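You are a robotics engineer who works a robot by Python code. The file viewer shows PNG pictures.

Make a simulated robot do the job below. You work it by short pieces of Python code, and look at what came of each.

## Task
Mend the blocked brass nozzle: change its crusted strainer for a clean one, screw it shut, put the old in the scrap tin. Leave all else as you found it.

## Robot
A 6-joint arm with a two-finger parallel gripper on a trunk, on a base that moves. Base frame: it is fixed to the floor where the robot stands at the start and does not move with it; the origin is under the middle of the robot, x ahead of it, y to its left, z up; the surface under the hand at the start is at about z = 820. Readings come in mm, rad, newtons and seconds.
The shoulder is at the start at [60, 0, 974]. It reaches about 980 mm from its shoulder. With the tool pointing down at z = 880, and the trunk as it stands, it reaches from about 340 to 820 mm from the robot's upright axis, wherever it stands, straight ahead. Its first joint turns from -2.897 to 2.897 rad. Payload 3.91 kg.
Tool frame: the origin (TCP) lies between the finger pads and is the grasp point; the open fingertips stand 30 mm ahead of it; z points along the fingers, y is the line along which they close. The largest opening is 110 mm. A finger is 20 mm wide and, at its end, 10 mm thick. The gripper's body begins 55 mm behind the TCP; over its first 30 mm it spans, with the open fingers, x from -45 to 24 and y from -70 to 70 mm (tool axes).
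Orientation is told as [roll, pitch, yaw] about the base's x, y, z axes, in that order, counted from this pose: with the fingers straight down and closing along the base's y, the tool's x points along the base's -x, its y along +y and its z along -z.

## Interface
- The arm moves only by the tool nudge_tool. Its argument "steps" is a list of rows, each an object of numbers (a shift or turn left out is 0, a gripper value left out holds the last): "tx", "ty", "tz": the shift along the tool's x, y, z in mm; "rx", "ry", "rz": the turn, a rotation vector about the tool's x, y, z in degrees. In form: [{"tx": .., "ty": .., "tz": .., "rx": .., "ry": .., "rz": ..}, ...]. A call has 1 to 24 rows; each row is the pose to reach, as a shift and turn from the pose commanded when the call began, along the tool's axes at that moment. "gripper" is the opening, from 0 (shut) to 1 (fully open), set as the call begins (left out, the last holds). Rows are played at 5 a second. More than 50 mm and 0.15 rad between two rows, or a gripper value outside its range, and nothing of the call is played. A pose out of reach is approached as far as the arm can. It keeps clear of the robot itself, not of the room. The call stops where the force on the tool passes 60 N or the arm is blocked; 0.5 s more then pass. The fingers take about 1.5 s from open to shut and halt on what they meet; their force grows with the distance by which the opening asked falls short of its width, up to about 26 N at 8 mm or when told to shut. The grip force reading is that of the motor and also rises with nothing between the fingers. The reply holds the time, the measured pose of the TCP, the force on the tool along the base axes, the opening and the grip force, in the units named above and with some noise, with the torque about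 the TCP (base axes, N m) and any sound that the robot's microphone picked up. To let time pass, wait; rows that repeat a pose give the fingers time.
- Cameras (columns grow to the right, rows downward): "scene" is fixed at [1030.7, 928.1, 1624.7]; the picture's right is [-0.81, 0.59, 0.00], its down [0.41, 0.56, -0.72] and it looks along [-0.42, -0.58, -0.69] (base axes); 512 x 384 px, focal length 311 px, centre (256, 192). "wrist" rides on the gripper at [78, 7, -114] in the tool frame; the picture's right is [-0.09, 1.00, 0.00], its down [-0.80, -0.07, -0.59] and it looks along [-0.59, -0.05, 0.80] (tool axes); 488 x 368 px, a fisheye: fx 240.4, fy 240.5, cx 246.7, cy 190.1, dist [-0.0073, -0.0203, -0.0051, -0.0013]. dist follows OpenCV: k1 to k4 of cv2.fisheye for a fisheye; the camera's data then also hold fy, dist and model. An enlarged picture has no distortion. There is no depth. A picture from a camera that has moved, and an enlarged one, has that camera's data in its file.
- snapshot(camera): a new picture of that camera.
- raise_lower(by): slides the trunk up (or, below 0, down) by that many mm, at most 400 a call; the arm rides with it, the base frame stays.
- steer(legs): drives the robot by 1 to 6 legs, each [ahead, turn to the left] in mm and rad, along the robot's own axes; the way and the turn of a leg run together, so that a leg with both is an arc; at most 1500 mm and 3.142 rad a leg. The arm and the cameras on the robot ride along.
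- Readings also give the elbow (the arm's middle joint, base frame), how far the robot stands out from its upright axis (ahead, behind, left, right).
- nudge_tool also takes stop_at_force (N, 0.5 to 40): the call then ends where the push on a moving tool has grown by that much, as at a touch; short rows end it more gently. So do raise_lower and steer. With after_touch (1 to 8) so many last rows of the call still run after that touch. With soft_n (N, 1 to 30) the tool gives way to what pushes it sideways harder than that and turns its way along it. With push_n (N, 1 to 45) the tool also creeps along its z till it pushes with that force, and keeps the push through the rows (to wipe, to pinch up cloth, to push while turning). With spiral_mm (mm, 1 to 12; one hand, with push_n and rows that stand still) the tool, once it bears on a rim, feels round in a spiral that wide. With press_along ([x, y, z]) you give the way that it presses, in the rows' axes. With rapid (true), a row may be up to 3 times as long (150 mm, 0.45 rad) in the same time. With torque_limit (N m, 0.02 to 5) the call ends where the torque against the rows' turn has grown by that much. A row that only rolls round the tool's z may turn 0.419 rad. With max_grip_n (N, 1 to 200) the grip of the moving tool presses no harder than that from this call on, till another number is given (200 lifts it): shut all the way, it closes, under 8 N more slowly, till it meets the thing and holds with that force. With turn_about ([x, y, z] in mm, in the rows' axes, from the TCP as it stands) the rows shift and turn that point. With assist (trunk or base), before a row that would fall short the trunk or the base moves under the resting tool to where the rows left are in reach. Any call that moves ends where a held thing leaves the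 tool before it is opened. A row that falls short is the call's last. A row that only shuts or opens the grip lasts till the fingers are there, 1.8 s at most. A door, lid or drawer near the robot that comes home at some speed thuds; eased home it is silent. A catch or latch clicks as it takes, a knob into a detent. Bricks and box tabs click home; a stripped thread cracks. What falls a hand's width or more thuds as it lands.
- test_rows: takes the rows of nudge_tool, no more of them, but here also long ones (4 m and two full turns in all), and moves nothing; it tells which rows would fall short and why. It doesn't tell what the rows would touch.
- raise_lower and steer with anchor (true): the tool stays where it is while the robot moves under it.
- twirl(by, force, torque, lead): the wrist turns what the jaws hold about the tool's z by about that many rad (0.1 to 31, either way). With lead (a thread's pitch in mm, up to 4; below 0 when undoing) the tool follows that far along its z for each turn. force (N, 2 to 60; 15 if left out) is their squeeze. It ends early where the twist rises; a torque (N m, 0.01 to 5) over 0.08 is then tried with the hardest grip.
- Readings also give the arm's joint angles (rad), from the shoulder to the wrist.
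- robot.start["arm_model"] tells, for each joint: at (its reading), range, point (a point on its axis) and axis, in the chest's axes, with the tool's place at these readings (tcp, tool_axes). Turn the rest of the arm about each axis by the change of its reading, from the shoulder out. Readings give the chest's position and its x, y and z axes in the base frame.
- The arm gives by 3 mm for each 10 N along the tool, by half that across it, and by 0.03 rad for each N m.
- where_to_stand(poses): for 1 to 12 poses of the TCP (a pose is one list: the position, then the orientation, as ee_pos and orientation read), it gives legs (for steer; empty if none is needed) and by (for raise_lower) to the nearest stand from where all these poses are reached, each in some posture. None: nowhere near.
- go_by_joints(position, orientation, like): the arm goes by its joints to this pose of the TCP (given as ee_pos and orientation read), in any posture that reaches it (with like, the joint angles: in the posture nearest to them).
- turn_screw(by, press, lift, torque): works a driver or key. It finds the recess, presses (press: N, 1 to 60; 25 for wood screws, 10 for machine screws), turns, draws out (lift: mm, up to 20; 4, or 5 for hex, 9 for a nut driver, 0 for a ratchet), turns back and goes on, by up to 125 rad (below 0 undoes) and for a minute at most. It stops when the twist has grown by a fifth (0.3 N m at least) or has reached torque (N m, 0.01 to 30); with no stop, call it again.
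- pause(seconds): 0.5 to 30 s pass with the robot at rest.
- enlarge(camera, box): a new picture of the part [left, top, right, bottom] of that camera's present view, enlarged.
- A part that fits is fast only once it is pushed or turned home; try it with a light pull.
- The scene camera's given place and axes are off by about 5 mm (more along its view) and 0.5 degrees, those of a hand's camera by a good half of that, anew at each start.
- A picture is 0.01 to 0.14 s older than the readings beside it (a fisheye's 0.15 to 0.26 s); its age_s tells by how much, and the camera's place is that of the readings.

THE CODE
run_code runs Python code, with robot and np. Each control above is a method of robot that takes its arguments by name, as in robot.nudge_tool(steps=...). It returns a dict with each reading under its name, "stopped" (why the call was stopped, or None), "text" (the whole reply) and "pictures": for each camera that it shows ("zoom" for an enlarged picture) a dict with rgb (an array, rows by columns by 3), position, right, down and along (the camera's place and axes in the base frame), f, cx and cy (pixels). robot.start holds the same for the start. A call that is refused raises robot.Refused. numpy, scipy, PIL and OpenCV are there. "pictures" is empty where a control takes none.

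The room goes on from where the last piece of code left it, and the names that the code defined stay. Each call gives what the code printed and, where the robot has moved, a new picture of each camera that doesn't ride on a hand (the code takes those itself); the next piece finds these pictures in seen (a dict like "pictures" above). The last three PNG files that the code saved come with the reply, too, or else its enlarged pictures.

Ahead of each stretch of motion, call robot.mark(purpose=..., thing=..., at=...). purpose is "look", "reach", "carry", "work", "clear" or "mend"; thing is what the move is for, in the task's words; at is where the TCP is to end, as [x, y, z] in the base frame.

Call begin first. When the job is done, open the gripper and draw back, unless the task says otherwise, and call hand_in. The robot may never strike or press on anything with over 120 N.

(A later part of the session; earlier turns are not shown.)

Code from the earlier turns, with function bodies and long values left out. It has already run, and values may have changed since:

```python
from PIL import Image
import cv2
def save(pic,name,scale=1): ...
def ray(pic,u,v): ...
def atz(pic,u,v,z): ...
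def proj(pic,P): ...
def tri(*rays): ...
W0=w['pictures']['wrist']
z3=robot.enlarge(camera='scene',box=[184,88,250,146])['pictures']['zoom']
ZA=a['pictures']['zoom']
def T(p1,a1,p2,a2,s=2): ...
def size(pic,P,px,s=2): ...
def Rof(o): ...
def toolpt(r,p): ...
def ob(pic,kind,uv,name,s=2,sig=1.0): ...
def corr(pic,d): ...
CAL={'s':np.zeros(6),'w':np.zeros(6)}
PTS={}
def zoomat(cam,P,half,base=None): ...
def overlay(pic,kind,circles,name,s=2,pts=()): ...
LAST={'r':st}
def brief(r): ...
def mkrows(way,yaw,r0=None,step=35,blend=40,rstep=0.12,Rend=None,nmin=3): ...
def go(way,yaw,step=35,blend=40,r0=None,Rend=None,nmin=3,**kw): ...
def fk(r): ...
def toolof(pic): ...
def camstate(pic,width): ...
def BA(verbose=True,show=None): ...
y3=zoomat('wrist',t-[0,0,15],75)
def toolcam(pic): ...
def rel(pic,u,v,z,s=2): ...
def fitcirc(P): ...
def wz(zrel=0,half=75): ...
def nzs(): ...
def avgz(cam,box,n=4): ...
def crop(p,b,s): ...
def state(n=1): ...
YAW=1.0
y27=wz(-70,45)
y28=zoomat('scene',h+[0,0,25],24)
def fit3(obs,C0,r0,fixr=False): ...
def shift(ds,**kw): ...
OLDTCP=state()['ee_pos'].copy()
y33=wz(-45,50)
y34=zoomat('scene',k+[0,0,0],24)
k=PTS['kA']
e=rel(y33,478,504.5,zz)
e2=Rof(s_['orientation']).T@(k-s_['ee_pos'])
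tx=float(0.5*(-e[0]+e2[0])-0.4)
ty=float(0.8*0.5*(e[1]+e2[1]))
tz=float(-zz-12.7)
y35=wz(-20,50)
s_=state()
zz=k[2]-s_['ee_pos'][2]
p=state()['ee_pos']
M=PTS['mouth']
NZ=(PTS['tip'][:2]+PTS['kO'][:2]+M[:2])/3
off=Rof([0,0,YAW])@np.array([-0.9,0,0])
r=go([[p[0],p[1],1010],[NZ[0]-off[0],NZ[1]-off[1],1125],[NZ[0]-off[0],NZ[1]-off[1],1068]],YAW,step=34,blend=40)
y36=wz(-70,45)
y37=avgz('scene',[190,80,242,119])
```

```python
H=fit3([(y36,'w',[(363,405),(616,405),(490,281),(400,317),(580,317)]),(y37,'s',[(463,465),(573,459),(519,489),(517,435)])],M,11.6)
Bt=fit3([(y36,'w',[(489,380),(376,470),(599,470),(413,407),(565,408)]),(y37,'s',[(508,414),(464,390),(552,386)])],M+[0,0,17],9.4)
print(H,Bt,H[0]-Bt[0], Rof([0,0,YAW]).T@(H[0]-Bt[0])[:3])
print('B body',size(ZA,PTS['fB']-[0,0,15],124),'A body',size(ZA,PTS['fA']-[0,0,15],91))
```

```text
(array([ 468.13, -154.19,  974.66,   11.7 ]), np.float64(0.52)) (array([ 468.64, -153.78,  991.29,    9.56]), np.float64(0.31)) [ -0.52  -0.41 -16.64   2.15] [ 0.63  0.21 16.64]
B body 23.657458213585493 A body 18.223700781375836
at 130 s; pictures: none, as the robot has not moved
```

```python
r=brief(robot.nudge_tool(steps=[dict(tx=0.3,ty=0.0,tz=float(z)) for z in (4,9,14,18,22,27,32,37,42,47,52,56,58.5,60,61.5,63,64.5,66)],stop_at_force=4))
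y38=wz(-20,50); y39=avgz('scene',[192,86,242,124])
k=PTS['kO']
save(y38,'a.png',2);overlay(y39,'s',[(k,6.5),(k-[0,0,24.5],12.8)],'b.png'); print(state()['ee_pos'])
```

```text
time_s: 133.3
ee_pos: [467.0, -155.5, 1009.8]
orientation: [-0.001, 0.001, 1.003]
force: [-0.3, -0.4, -0.2]
wrist_torque: [-0.02, -0.01, -0.03]
width: 11.8
grip_force: 26.4
joint angles: [1.372, 0.511, 0.0, 1.403, 0.0, 1.225, -2.033]
elbow: [281.3, 152.6, 1303.7]
joints allow a turn about the tool's z of: [4.887, -0.873]
trunk travel left (down, up): [-399.0, 211.0]
robot x, y, heading: [104.9, 330.1, 0.35]
stands out: [260.0, 260.0, 263.0, 643.0]
chest position: [106.4, 329.5, 973.9]
chest axes: [[0.9415, 0.337, 0.0], [-0.337, 0.9415, 0.0], [0.0, 0.0, 1.0]]
stopped in row 17: the force on the tool changed by as much as was asked; the commanded pose now lies on the row's line, as far along as the tool got
[ 467.19 -155.34 1009.92]
at 133 s; pictures: scene, a.png, b.png
```

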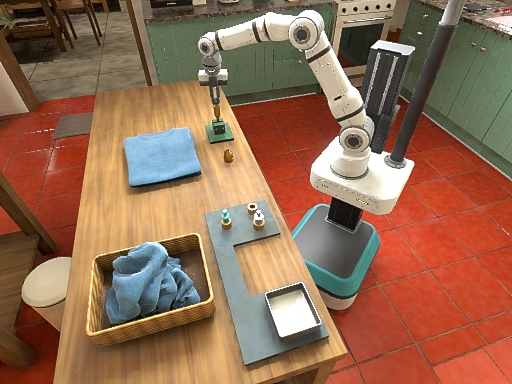

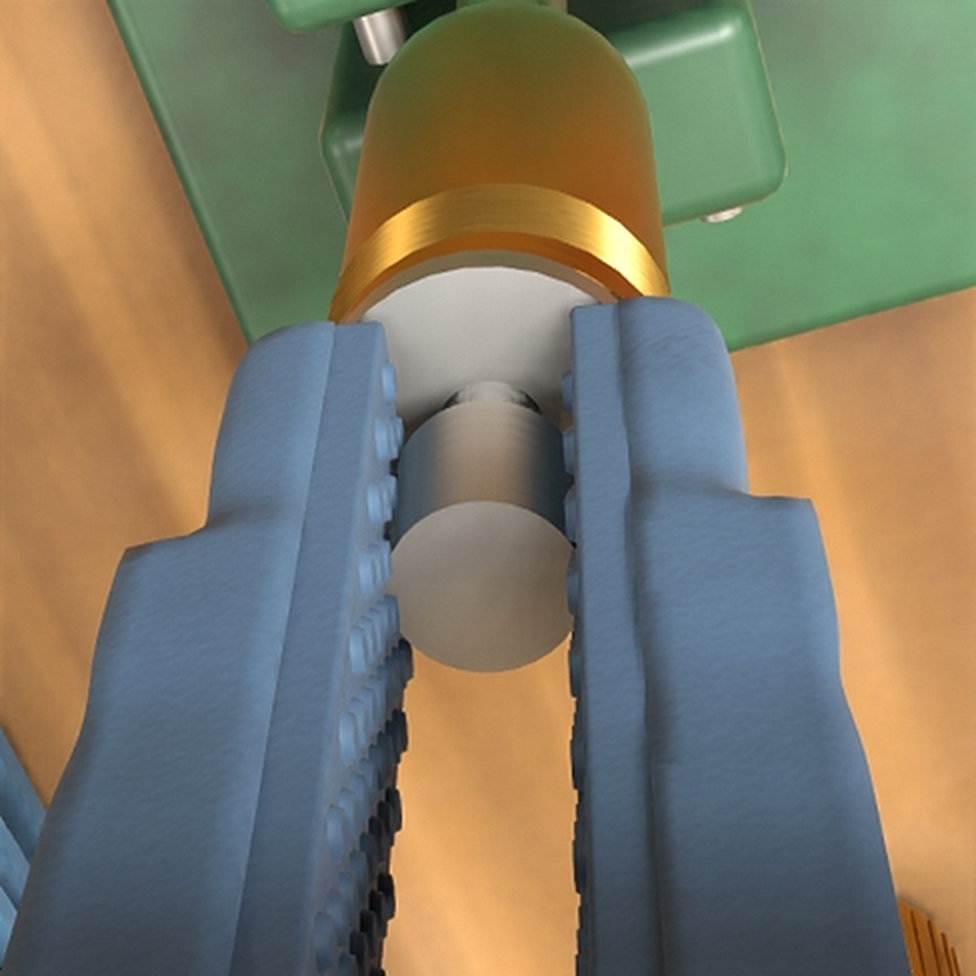

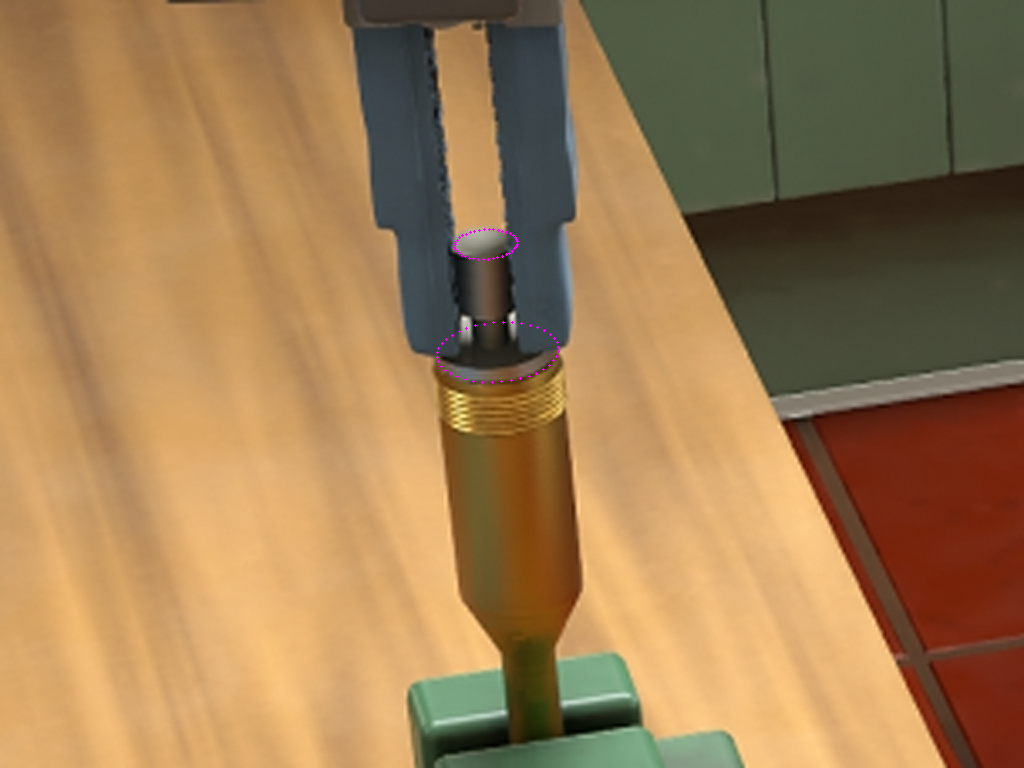

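```python
robot.mark(purpose='clear',thing='clean strainer',at=[467.,-155.,1055.])
r=robot.nudge_tool(steps=[{}],gripper=0.25); LAST['r']=r; print(r['width'],r['stopped'])
p=state()['ee_pos']; cT=PTS['capT']
robot.mark(purpose='reach',thing='cap of the brass nozzle',at=[float(cT[0]),float(cT[1]),856.])
r=go([[p[0],p[1],1075],[cT[0],cT[1],1000],[cT[0],cT[1],922]],YAW,step=32,blend=32,gripper=0.53)
y40=wz(-50,55); y41=zoomat('scene',cT,24)
s_=state(); zz=cT[2]-s_['ee_pos'][2]; print(s_['ee_pos'],s_['orientation']*1000)
overlay(toolcam(y40),'w',[([0,0,zz],5.5),([0,0,zz-41],19.15)],'a.png');save(y41,'b.png',2)
```

```text
27.7 None
time_s: 137.3
ee_pos: [539.1, 36.1, 923.1]
orientation: [-0.002, 0.003, 0.996]
force: [-1.0, -0.4, 0.6]
wrist_torque: [0.05, -0.02, 0.01]
width: 58.7
grip_force: 0.0
joint angles: [1.037, 0.367, 0.0, 1.892, -0.003, 0.88, -1.686]
elbow: [298.6, 237.4, 1333.7]
joints allow a turn about the tool's z of: [4.712, -1.222]
trunk travel left (down, up): [-399.0, 211.0]
robot x, y, heading: [104.9, 330.1, 0.35]
stands out: [365.0, 260.0, 263.0, 485.0]
chest position: [106.5, 329.4, 973.9]
chest axes: [[0.9415, 0.3371, -0.0001], [-0.3371, 0.9415, 0.0001], [0.0001, 0.0, 1.0]]
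[538.19  36.63 922.76] [ -1.43   2.19 997.08]
at 137 s; pictures: scene, a.png, b.png
```

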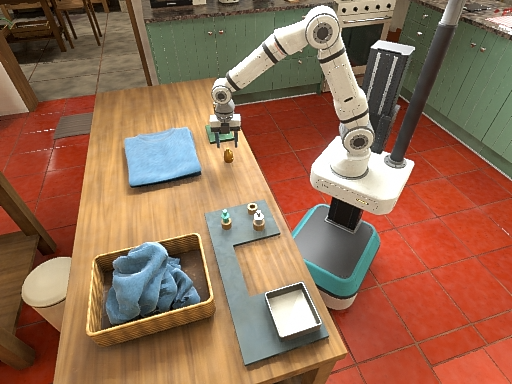

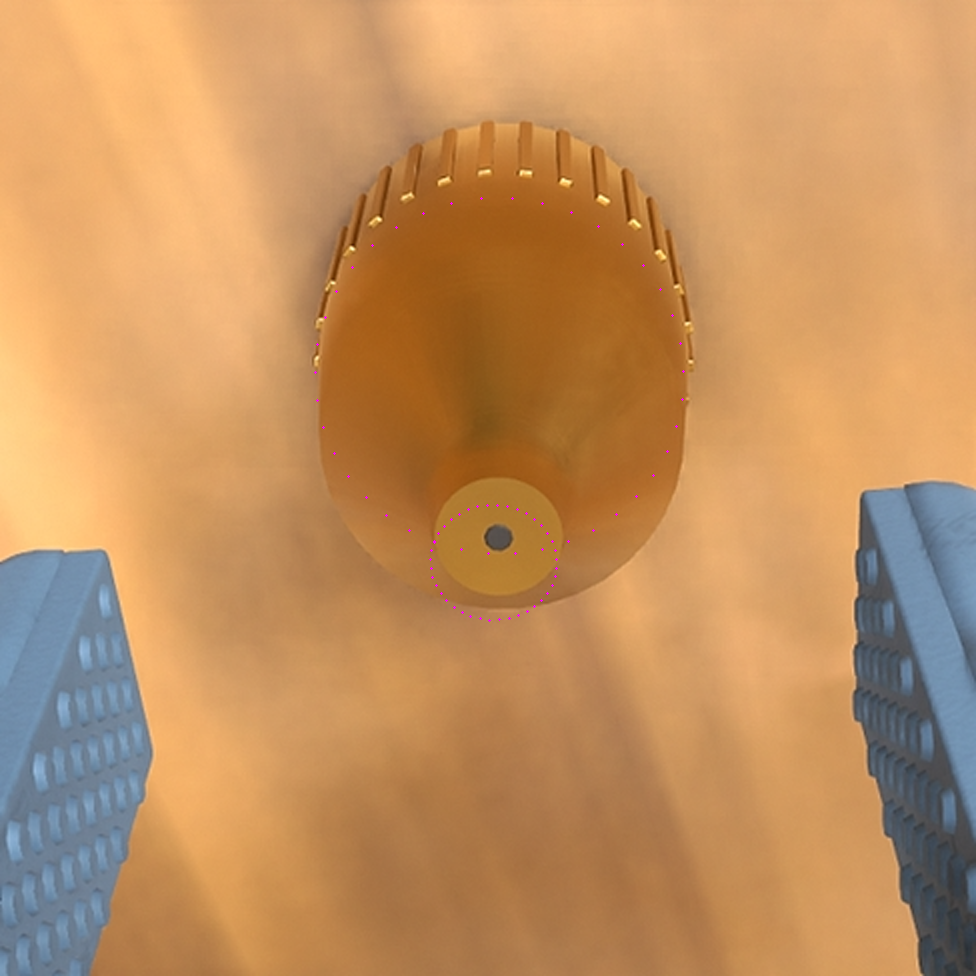

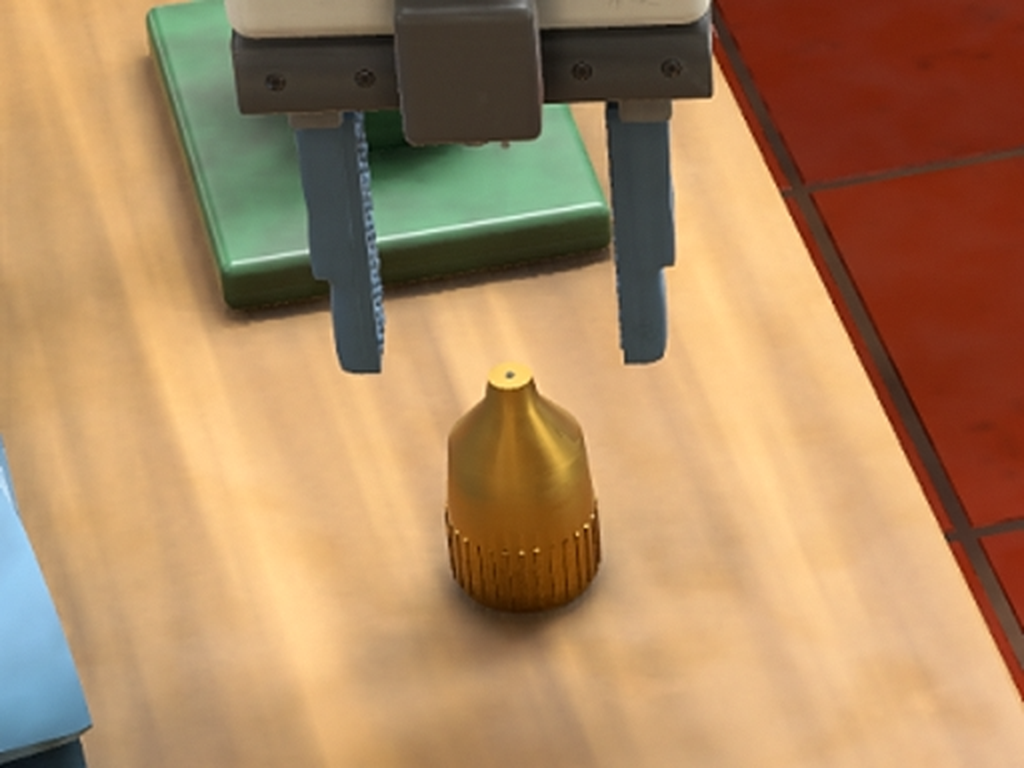

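```python
ob(y40,'w',(498,537),'capT2',sig=0.7);ob(y41,'s',(510,375),'capT2',sig=0.7)
BA(show=['capT2','mouth','tip'])
cT=PTS['capT2']; zz=cT[2]-s_['ee_pos'][2]
kn=[(316,361),(319,324),(330,285),(349,250),(375,221),(407,197),(444,181),(485,173),(526,173),(566,182),(603,199),(635,223),(661,255),(679,289),(689,328)]
for z in (zz+1,zz,zz-1): print(z,rel(y40,498,537,z),fitcirc([rel(y40,u,v,z-41.5) for u,v in kn]))
e=rel(y40,498,537,zz); e2=Rof(s_['orientation']).T@(cT-s_['ee_pos']); print(e2)
tx=float(0.5*(-e[0]+e2[0])-0.7); ty=float(0.5*0.5*(e[1]+e2[1])); tz=float(s_['ee_pos'][2]-855.5); print(tx,ty,tz)
r=brief(robot.nudge_tool(steps=[dict(tx=tx*min(1,2*u),ty=ty*min(1,2*u),tz=tz*u) for u in (0.1,0.32,0.57,0.8,0.95,1)]))
y42=wz(0,85)
s_=state(); zz=cT[2]-s_['ee_pos'][2]; print(s_['ee_pos'],s_['orientation']*1000)
overlay(toolcam(y42),'w',[([0,0,zz],5.5),([0,0,zz-41.5],19.15)],'a.png')
```

```text
scene [-3.54  2.4  -7.1 ] [-0.31 -0.46  0.29] wrist [2.55 0.7  1.49] [ 0.03  0.04 -0.32] sd [0.22 0.46 0.67] finger [ 9.66  0.81 30.  ] cost 13.529161605821695
capT2 [535.79  34.89 880.22] [0.4  0.43 0.86]
mouth [ 467.39 -153.91  974.57] [0.46 0.52 0.81]
tip [ 467.6  -154.28 1024.1 ] [0.32 0.33 0.68]
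[]
-41.53477850817853 [ -2.63   0.66 -41.53] (array([-2.19,  0.72]), np.float64(19.37), np.float64(0.04))
-42.53477850817853 [ -2.15   0.6  -42.53] (array([-1.81,  0.68]), np.float64(19.47), np.float64(0.04))
-43.53477850817853 [ -1.68   0.55 -43.53] (array([-1.43,  0.64]), np.float64(19.57), np.float64(0.04))
[ 2.67  1.13 42.54]
1.7100287950504474 0.434118283748061 67.25835989859854
time_s: 138.9
ee_pos: [537.0, 35.7, 855.3]
orientation: [-0.002, 0.003, 0.996]
force: [0.8, 0.3, 1.0]
wrist_torque: [-0.02, -0.01, -0.01]
width: 58.7
grip_force: 0.1
joint angles: [1.044, 0.471, 0.0, 1.946, -0.005, 0.721, -1.691]
elbow: [327.3, 209.8, 1312.2]
joints allow a turn about the tool's z of: [4.712, -1.222]
trunk travel left (down, up): [-399.0, 211.0]
robot x, y, heading: [104.9, 330.1, 0.35]
stands out: [362.0, 260.0, 263.0, 487.0]
chest position: [106.5, 329.4, 973.9]
chest axes: [[0.9415, 0.3371, -0.0001], [-0.3371, 0.9415, 0.0], [0.0001, 0.0, 1.0]]
[536.58  34.89 855.74] [ -2.23   2.9  996.37]
at 139 s; pictures: scene, a.png
```

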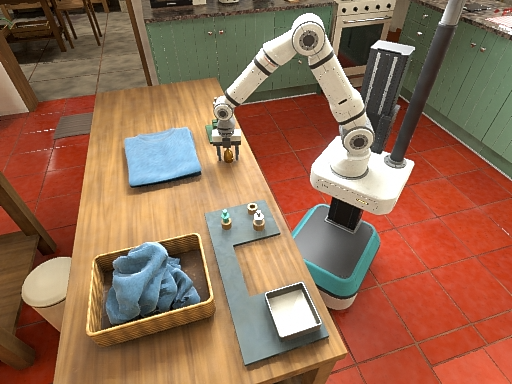

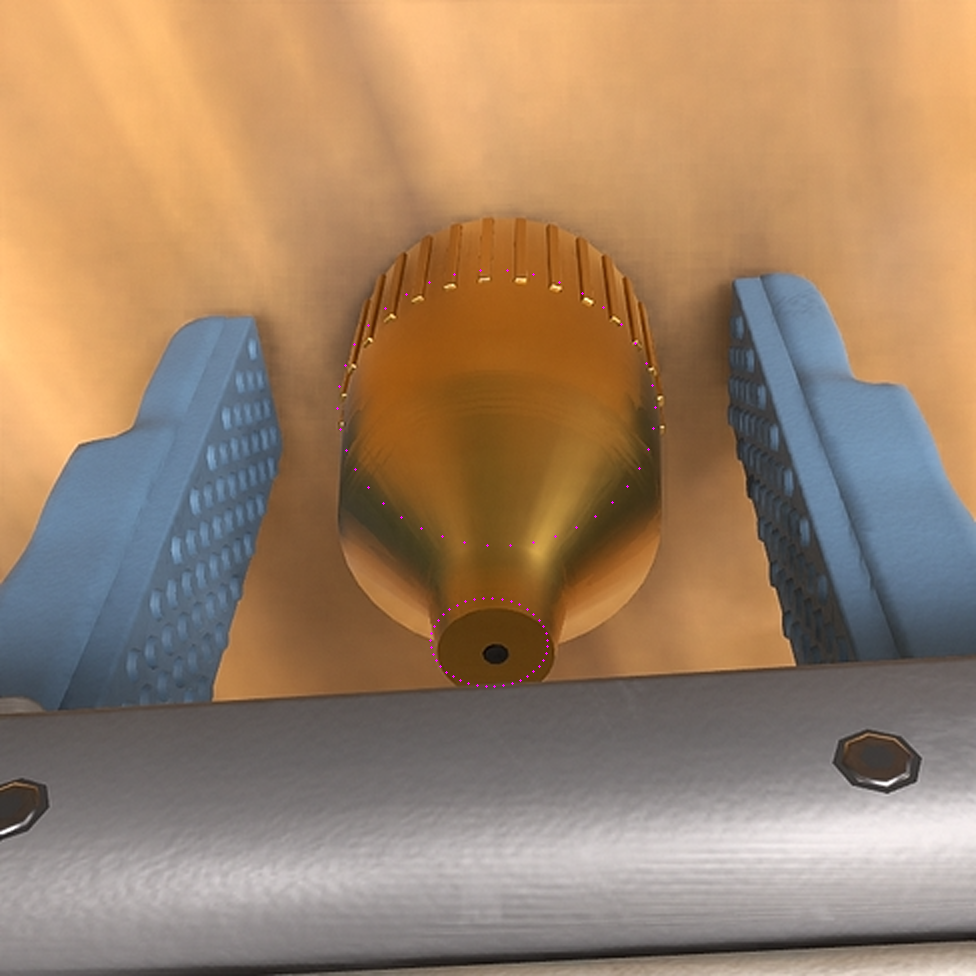

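```python
r=robot.nudge_tool(steps=[{}],gripper=0); LAST['r']=r; print(r['width'],r['grip_force'],r['force'],r['stopped'])
assert 34<r['width']<40
p=state()['ee_pos']
off=Rof([0,0,YAW])@np.array([-0.7,0,0])
robot.mark(purpose='carry',thing='cap, onto the brass nozzle',at=[float(NZ[0]),float(NZ[1]),1008.])
r=go([[p[0],p[1],990],[NZ[0]-off[0],NZ[1]-off[1],1095],[NZ[0]-off[0],NZ[1]-off[1],1044]],YAW,step=30,blend=35)
y43=wz(-20,85); y44=avgz('scene',[190,80,242,119])
save(y43,'a.png',2);save(y44,'b.png',2); s_=state(); print(s_['ee_pos'],s_['orientation']*1000)
```

```text
37.7 26.3 [0.4, 0.2, 1.3] None
time_s: 143.5
ee_pos: [466.4, -155.3, 1042.1]
orientation: [0.002, -0.001, 0.998]
force: [0.1, 0.2, -0.9]
wrist_torque: [0.01, -0.01, 0.03]
width: 37.4
grip_force: 25.6
joint angles: [1.372, 0.494, 0.0, 1.342, 0.0, 1.306, -2.025]
elbow: [274.7, 162.2, 1306.2]
joints allow a turn about the tool's z of: [4.887, -0.873]
trunk travel left (down, up): [-399.0, 211.0]
robot x, y, heading: [104.9, 330.1, 0.35]
stands out: [260.0, 260.0, 263.0, 642.0]
chest position: [106.4, 329.4, 973.9]
chest axes: [[0.9415, 0.3371, 0.0], [-0.3371, 0.9415, 0.0001], [0.0, -0.0001, 1.0]]
[ 466.57 -155.05 1042.27] [  0.68  -1.33 997.6 ]
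at 144 s; pictures: scene, a.png, b.png
```

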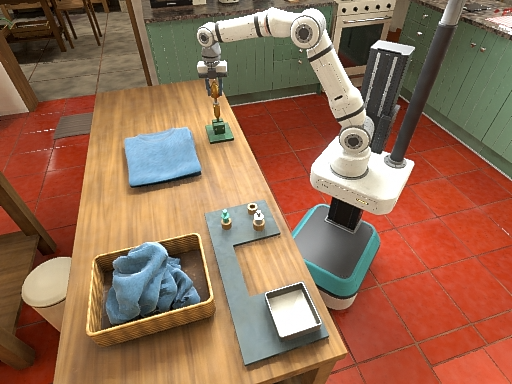

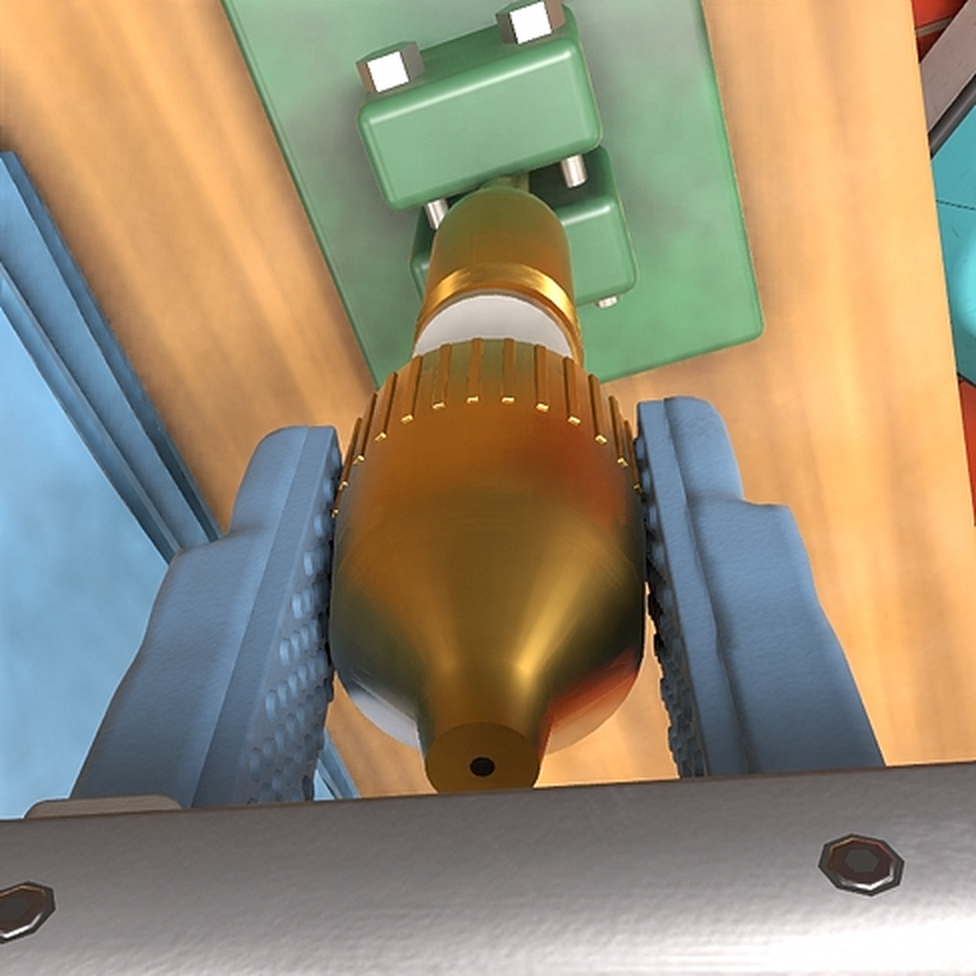

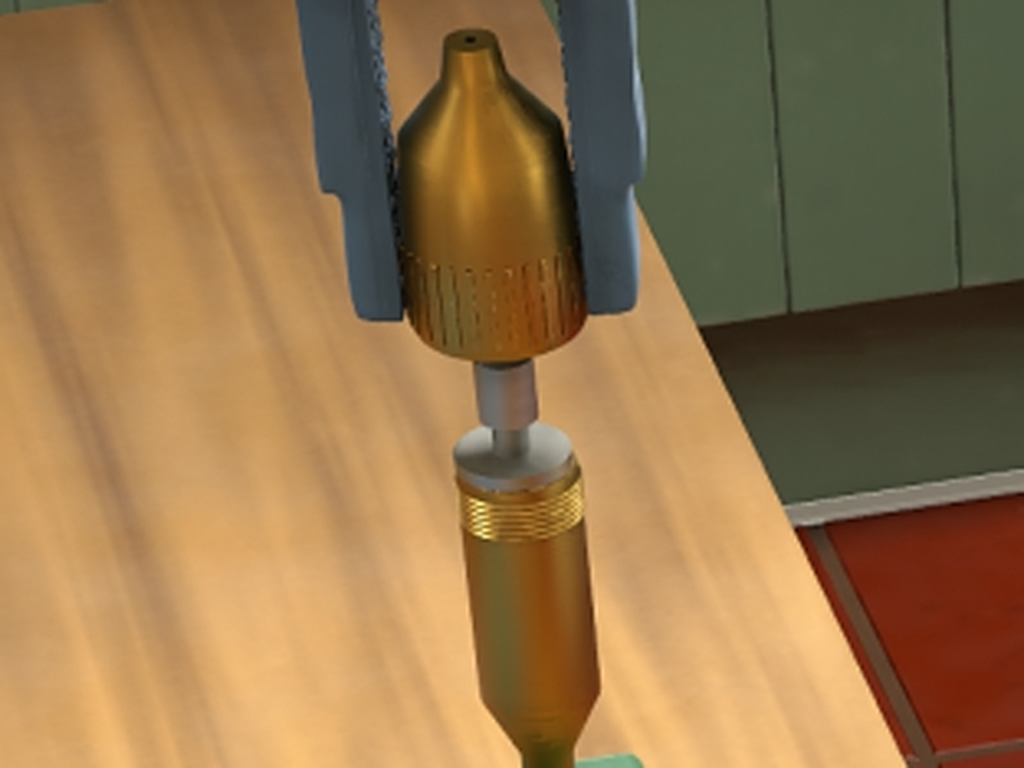

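```python
ct=tri(ray(corr(y43,CAL['w']),482/2,767/2),ray(corr(y44,CAL['s']),470/2,39.5/2)); print('tip',ct,'NZ',NZ,toolof(y43)[0])
kn=[(334,514),(343,486),(359,460),(381,437),(408,418),(440,405),(473,400),(508,400),(543,407),(574,420),(601,439),(622,463),(637,490)]
for z in (25.5,24.5,23.5): print(z,rel(y43,482,767,z),fitcirc([rel(y43,u,v,z-41.3) for u,v in kn]))
zz=M[2]-s_['ee_pos'][2]
y45=wz(-70,45)
overlay(toolcam(y45),'w',[([0.8,0,zz+2.5],12.9),([0.8,0,zz-2.3],13.9),([0.8,0,zz-12],13.9)],'a.png')
overlay(y44,'s',[([*NZ,s_['ee_pos'][2]+24.5],5.5),([*NZ,s_['ee_pos'][2]-35.5],19.2),([*NZ,M[2]-12],13.9)],'b.png')
print('neck rel',rel(y43,499,352,zz-2.3))
print('earlier mouth rel', fitcirc([rel(y36,u,v,M[2]-1071.0) for u,v in [(363,405),(616,405),(490,281),(400,317),(580,317)]]))
```

```text
tip (array([ 466.88, -154.85, 1068.99]), [0.4402450850431288, 0.4402450850432506]) NZ [ 467.5  -154.18] [ 466.47 -154.56 1042.03]
25.5 [ 1.25 -0.24 25.5 ] (array([ 1.17, -0.13]), np.float64(19.38), np.float64(0.07))
24.5 [ 2.13 -0.35 24.5 ] (array([ 1.77, -0.2 ]), np.float64(19.53), np.float64(0.07))
23.5 [ 3.01 -0.46 23.5 ] (array([ 2.37, -0.28]), np.float64(19.68), np.float64(0.07))
neck rel [ -1.5    0.62 -70.03]
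earlier mouth rel (array([ 0.61, -0.16]), np.float64(11.41), np.float64(0.04))
at 144 s; pictures: a.png, b.png
```

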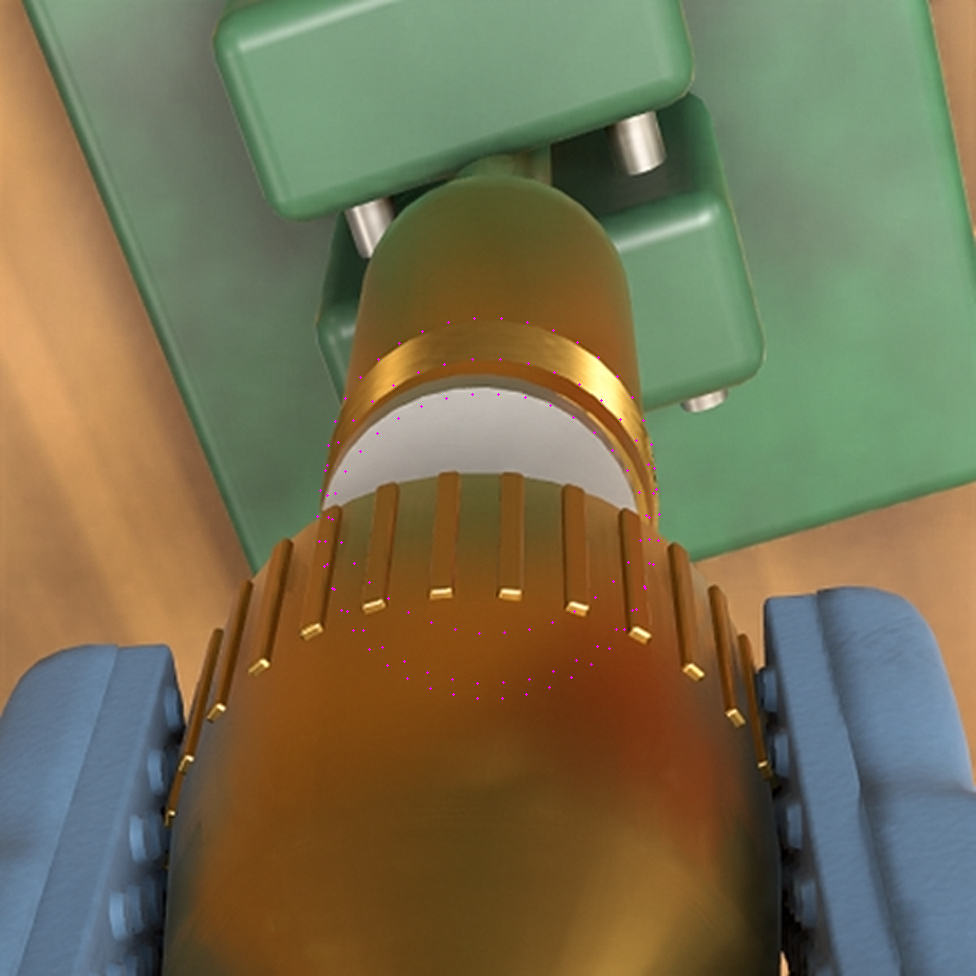

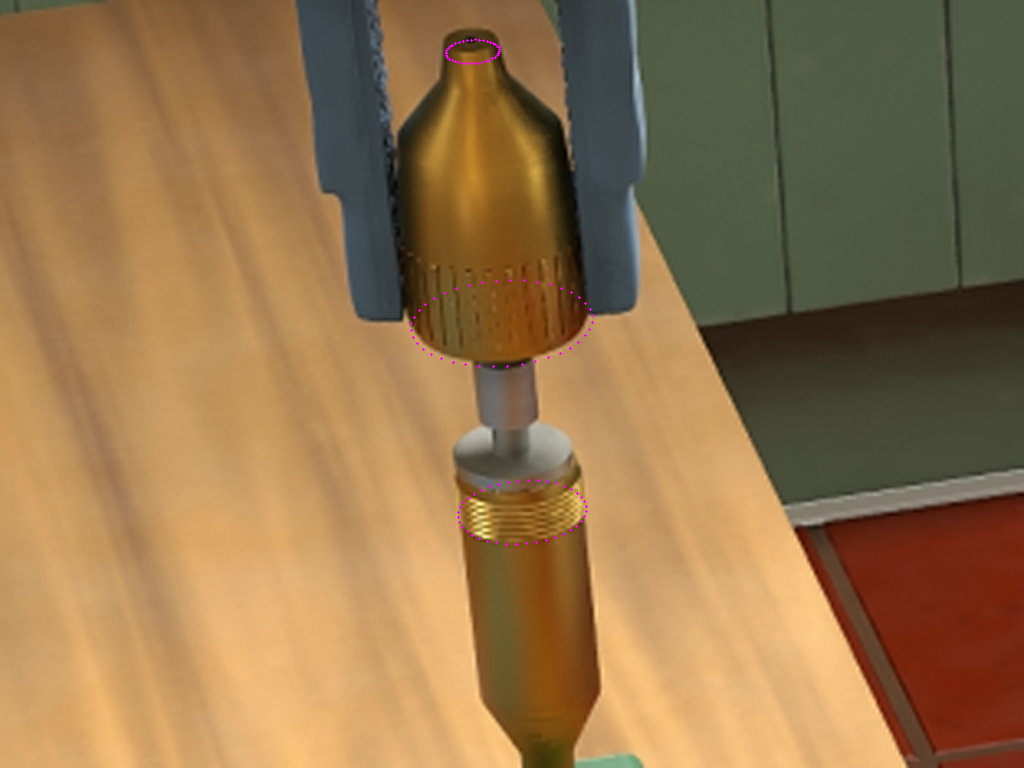

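```python
r=brief(robot.nudge_tool(steps=[dict(tx=-0.25,ty=0.0,tz=float(z)) for z in (4,9,14,19,24,27.5,30,32,34,35.5,37,38.5,40,41.5,43)],stop_at_force=4))
y46=wz(0,85); y47=avgz('scene',[190,80,242,119])
t=PTS['tip']
save(y46,'a.png',2);overlay(y47,'s',[(t,5.5),(t-[0,0,60],19.2)],'b.png'); s_=state(); print(s_['ee_pos'],s_['orientation']*1000)
```

```text
time_s: 146.8
ee_pos: [466.4, -155.0, 1003.7]
orientation: [0.002, -0.001, 0.998]
force: [-0.8, 0.9, -2.2]
wrist_torque: [-0.03, 0.0, 0.01]
width: 37.4
grip_force: 26.1
joint angles: [1.372, 0.513, 0.0, 1.415, 0.0, 1.211, -2.023]
elbow: [283.9, 152.6, 1304.1]
joints allow a turn about the tool's z of: [4.887, -0.873]
trunk travel left (down, up): [-399.0, 211.0]
robot x, y, heading: [104.9, 330.1, 0.35]
stands out: [260.0, 260.0, 263.0, 642.0]
chest position: [106.5, 329.3, 973.9]
chest axes: [[0.9415, 0.3371, 0.0], [-0.3371, 0.9415, 0.0001], [0.0001, -0.0001, 1.0]]
stopped in row 14: the force on the tool changed by as much as was asked; the commanded pose now lies on the row's line, as far along as the tool got
[ 466.45 -154.64 1004.58] [  0.27  -1.83 997.73]
at 147 s; pictures: scene, a.png, b.png
```

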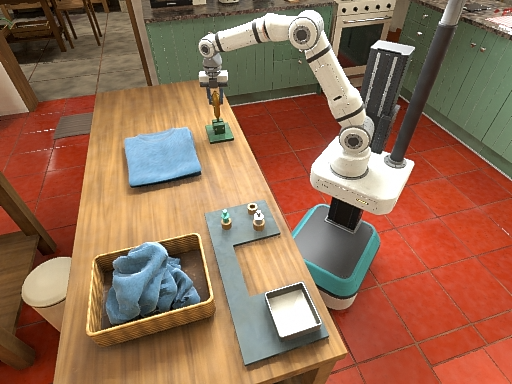

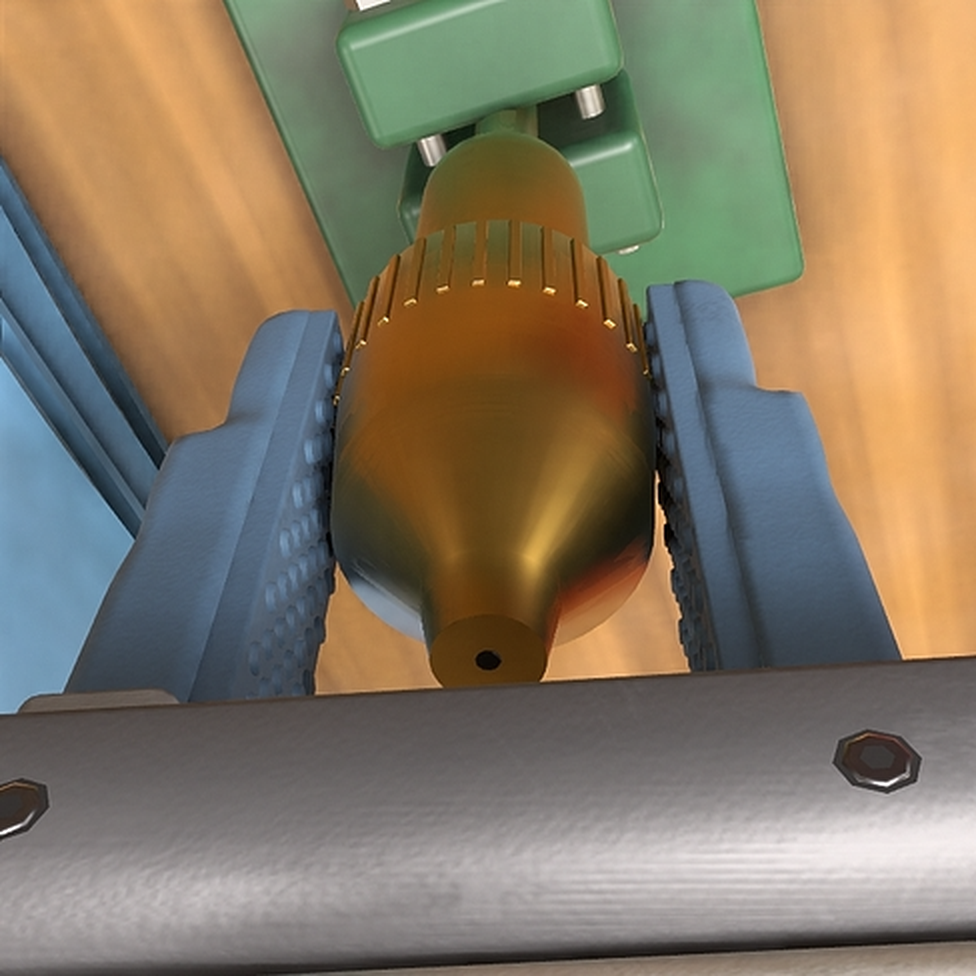

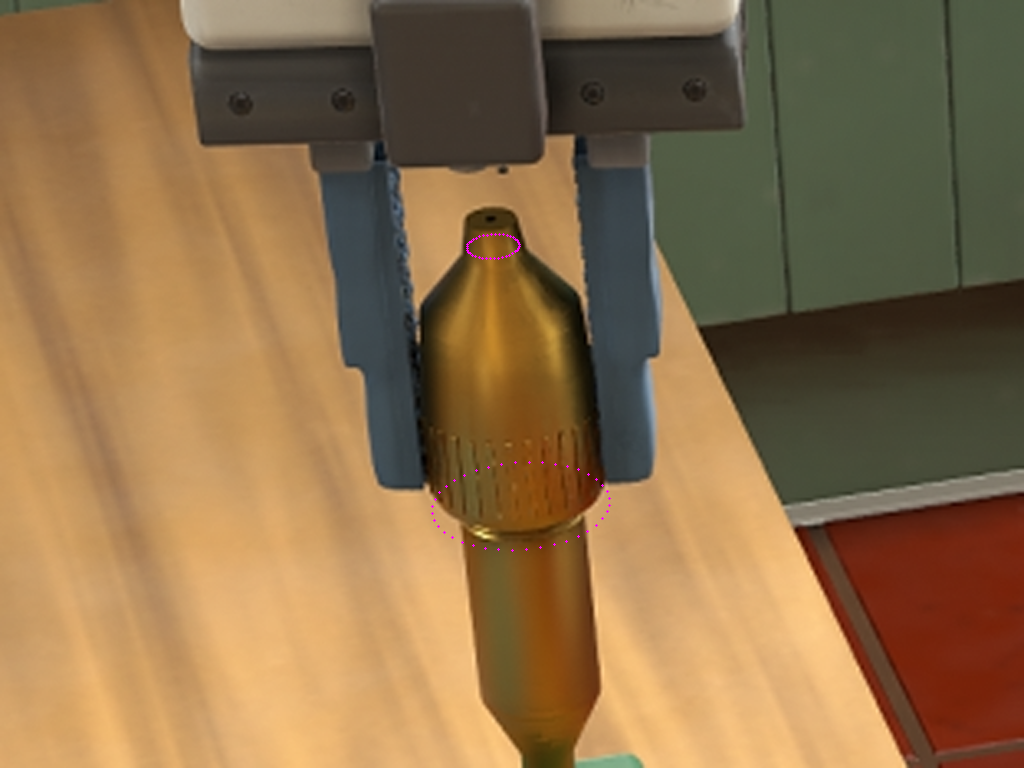

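```python
robot.mark(purpose='work',thing='screw the brass nozzle shut',at=[float(NZ[0]),float(NZ[1]),998.])
r=brief(robot.twirl(by=31,force=18,lead=1.5))
y48=wz(0,85); y49=avgz('scene',[190,80,242,119])
save(y48,'a.png',2);overlay(y49,'s',[(t,5.5),(t-[0,0,60],19.2)],'b.png'); s_=state(); print(s_['ee_pos'],s_['orientation']*1000)
```

```text
time_s: 210.8
ee_pos: [467.7, -154.0, 998.3]
orientation: [0.0, 0.002, -0.316]
force: [0.6, 0.1, 0.6]
mean force: [0.24, -0.23, 0.34]
wrist_torque: [0.01, -0.02, -0.01]
width: 57.5
grip_force: 0.1
joint angles: [1.37, 0.518, 0.0, 1.426, 0.0, 1.199, -0.71]
elbow: [281.2, 152.4, 1302.5]
trunk travel left (down, up): [-399.0, 211.0]
robot x, y, heading: [104.9, 330.1, 0.35]
stands out: [260.0, 260.0, 263.0, 636.0]
chest position: [106.4, 329.4, 973.9]
chest axes: [[0.9415, 0.3371, 0.0], [-0.3371, 0.9415, 0.0], [0.0, 0.0, 1.0]]
fingers rolled: 25.377
strokes: 11
stopped: it turns too hard, or the strokes slip, at about 0.66 N m
[ 467.41 -153.94  998.31] [   0.39    1.36 -315.42]
at 211 s; pictures: scene, a.png, b.png
```

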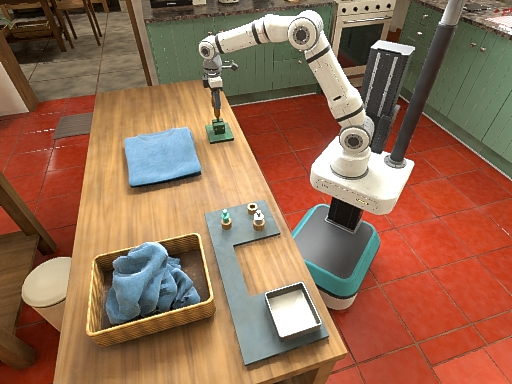

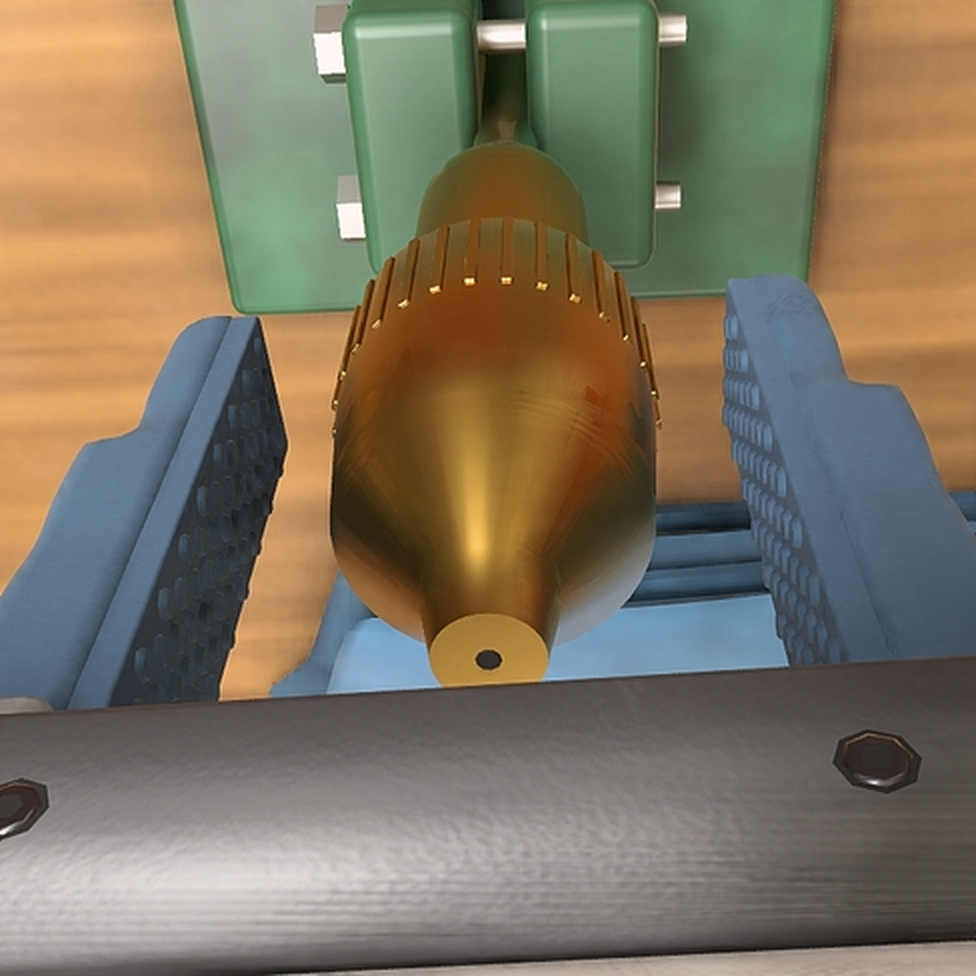

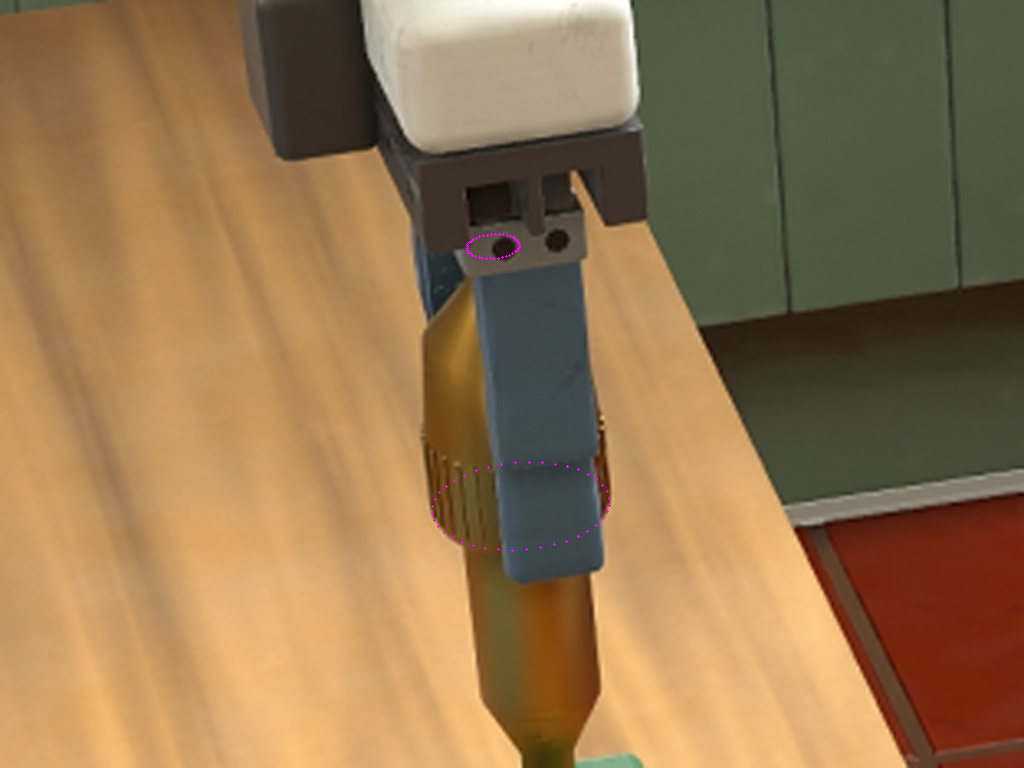

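```python
y50=avgz('wrist',[int(x) for x in np.r_[proj(corr(toolcam(W0),CAL['w']),[0,0,0])-50,proj(corr(toolcam(W0),CAL['w']),[0,0,0])+50]],6)
def unwrap(pic,tipuv,ztip,yaw,tip=None):
    q=corr(toolcam(pic),CAL['w']); T_=rel(pic,*tipuv,ztip) if tip is None else tip
    A=np.radians(np.arange(90,270,0.2)); D=np.arange(6,60,0.15)
    rr=np.interp(D,[0,7,23,41,42,60],[5.5,6.5,17.5,18.7,19.1,19.1])
    X=T_[0]+rr[:,None]*np.cos(A-yaw); Y=T_[1]+rr[:,None]*np.sin(A-yaw); Z=T_[2]-D[:,None]+0*X
    d=np.stack([X,Y,Z],-1)-q['position']; zc_=d@q['along']
    return cv2.remap(np.asarray(pic['rgb']).astype(np.uint8),(q['cx']+q['f']*(d@q['right'])/zc_).astype(np.float32),(q['cy']+q['f']*(d@q['down'])/zc_).astype(np.float32),cv2.INTER_CUBIC)
u0=unwrap(y3,(507.5,578),25.6,0.0); u1=unwrap(y50,None,25.8,-0.316,tip=rel(y48,489,659,25.8))
print(rel(y3,507.5,578,25.6),rel(y48,489,659,25.8))
def hp(u):
    g=np.log(cv2.cvtColor(u,cv2.COLOR_RGB2GRAY).astype(np.float32)+10); return np.clip(128+1800*(cv2.GaussianBlur(g,(0,0),1)-cv2.GaussianBlur(g,(0,0),5)),0,255).astype(np.uint8)
Image.fromarray(np.vstack([u0,u1])).save('a.png'); Image.fromarray(np.vstack([hp(u0),hp(u1)])).save('b.png')
```

```text
[-0.58  0.6  25.6 ] [ 0.81 -0.04 25.8 ]
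at 211 s; pictures: a.png, b.png
```

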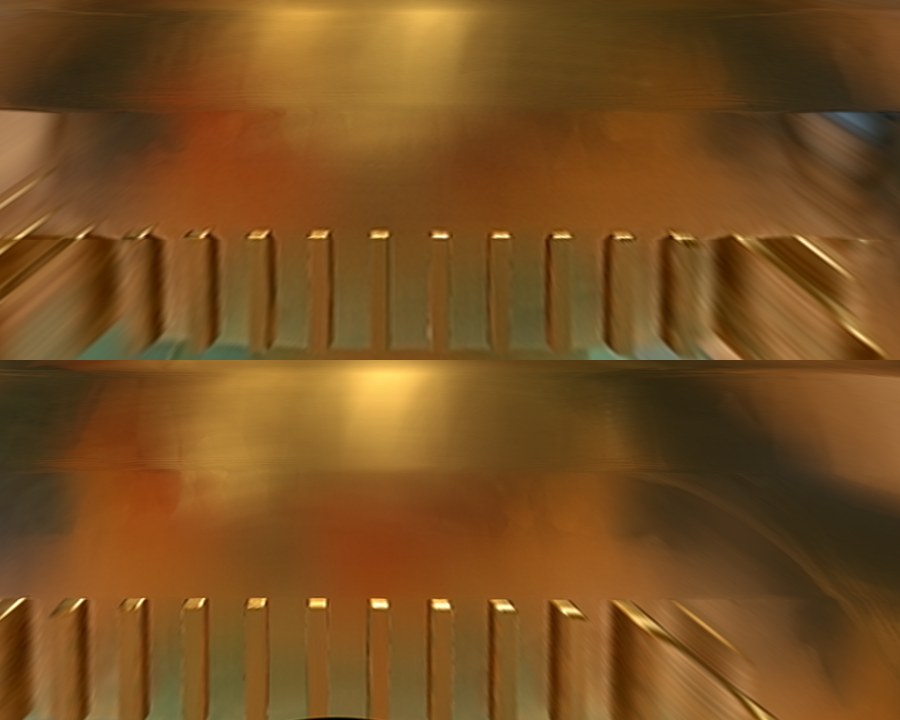

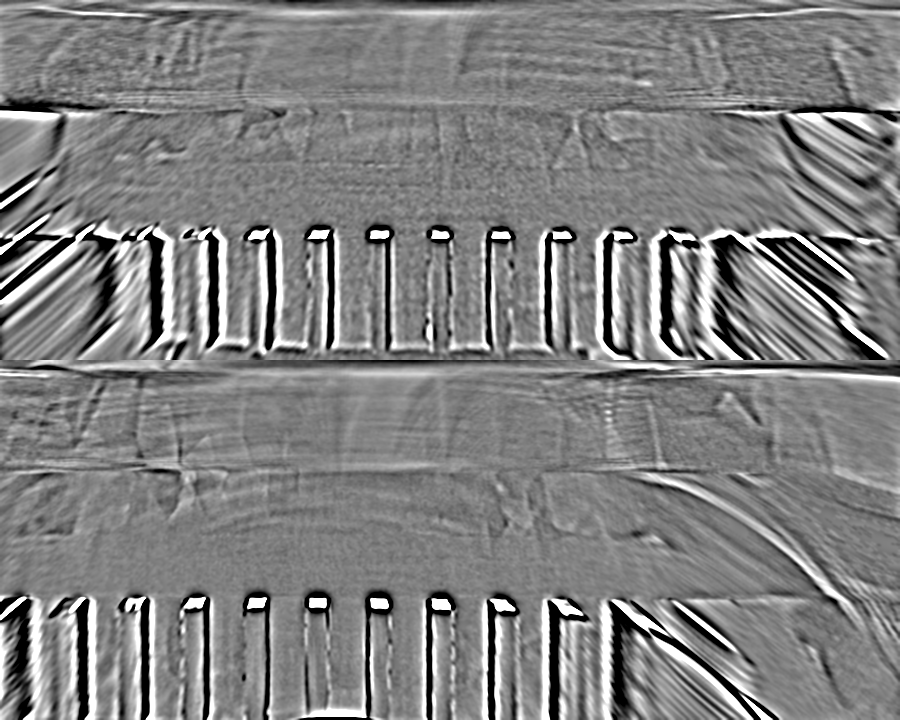

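```python
kO2=atz(corr(y34,CAL['s']),77.5/2,607/2,PTS['kA'][2]); print(kO2,OLDTCP,PTS['hC'])
p=state()['ee_pos']
robot.mark(purpose='reach',thing='crusted strainer',at=[float(kO2[0]),float(kO2[1]),917.])
r=go([[p[0],p[1],1115],[kO2[0],kO2[1],1000],[kO2[0],kO2[1],948]],0.85,step=38,blend=36)
y51=wz(-45,50); y52=avgz('scene',[184,88,250,146])
s_=state(); zz=kO2[2]-s_['ee_pos'][2]; print(s_['ee_pos'],s_['orientation']*1000)
overlay(toolcam(y51),'w',[([0,0,zz],6.5),([0,0,zz-22],12.9)],'a.png')
Image.fromarray(np.hstack([crop(z3,(170,15,380,380),2.4),crop(y52,(170,15,380,380),2.4)])).save('b.png')
y53=robot.snapshot(camera='wrist')['pictures']['wrist']; save(y53,'c.png',2)
```

```text
[735.29 336.21 903.94] [735.23 336.48 918.66] [735.76 337.62 856.63]
time_s: 216.0
ee_pos: [736.5, 334.5, 948.1]
orientation: [0.005, -0.001, 0.846]
force: [0.3, 1.1, 0.2]
wrist_torque: [0.03, 0.01, -0.01]
width: 57.5
grip_force: 0.0
joint angles: [0.372, 0.524, 0.0, 1.557, 0.005, 1.063, -0.878]
elbow: [397.1, 343.5, 1302.6]
joints allow a turn about the tool's z of: [3.84, -2.094]
trunk travel left (down, up): [-399.0, 211.0]
robot x, y, heading: [104.9, 330.2, 0.35]
stands out: [649.0, 260.0, 263.0, 269.0]
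chest position: [106.6, 329.6, 973.9]
chest axes: [[0.9415, 0.3371, -0.0002], [-0.3371, 0.9415, -0.0001], [0.0001, 0.0001, 1.0]]
[736.06 335.09 948.56] [  4.3   -1.83 846.69]
at 216 s; pictures: scene, a.png, b.png, c.png
```

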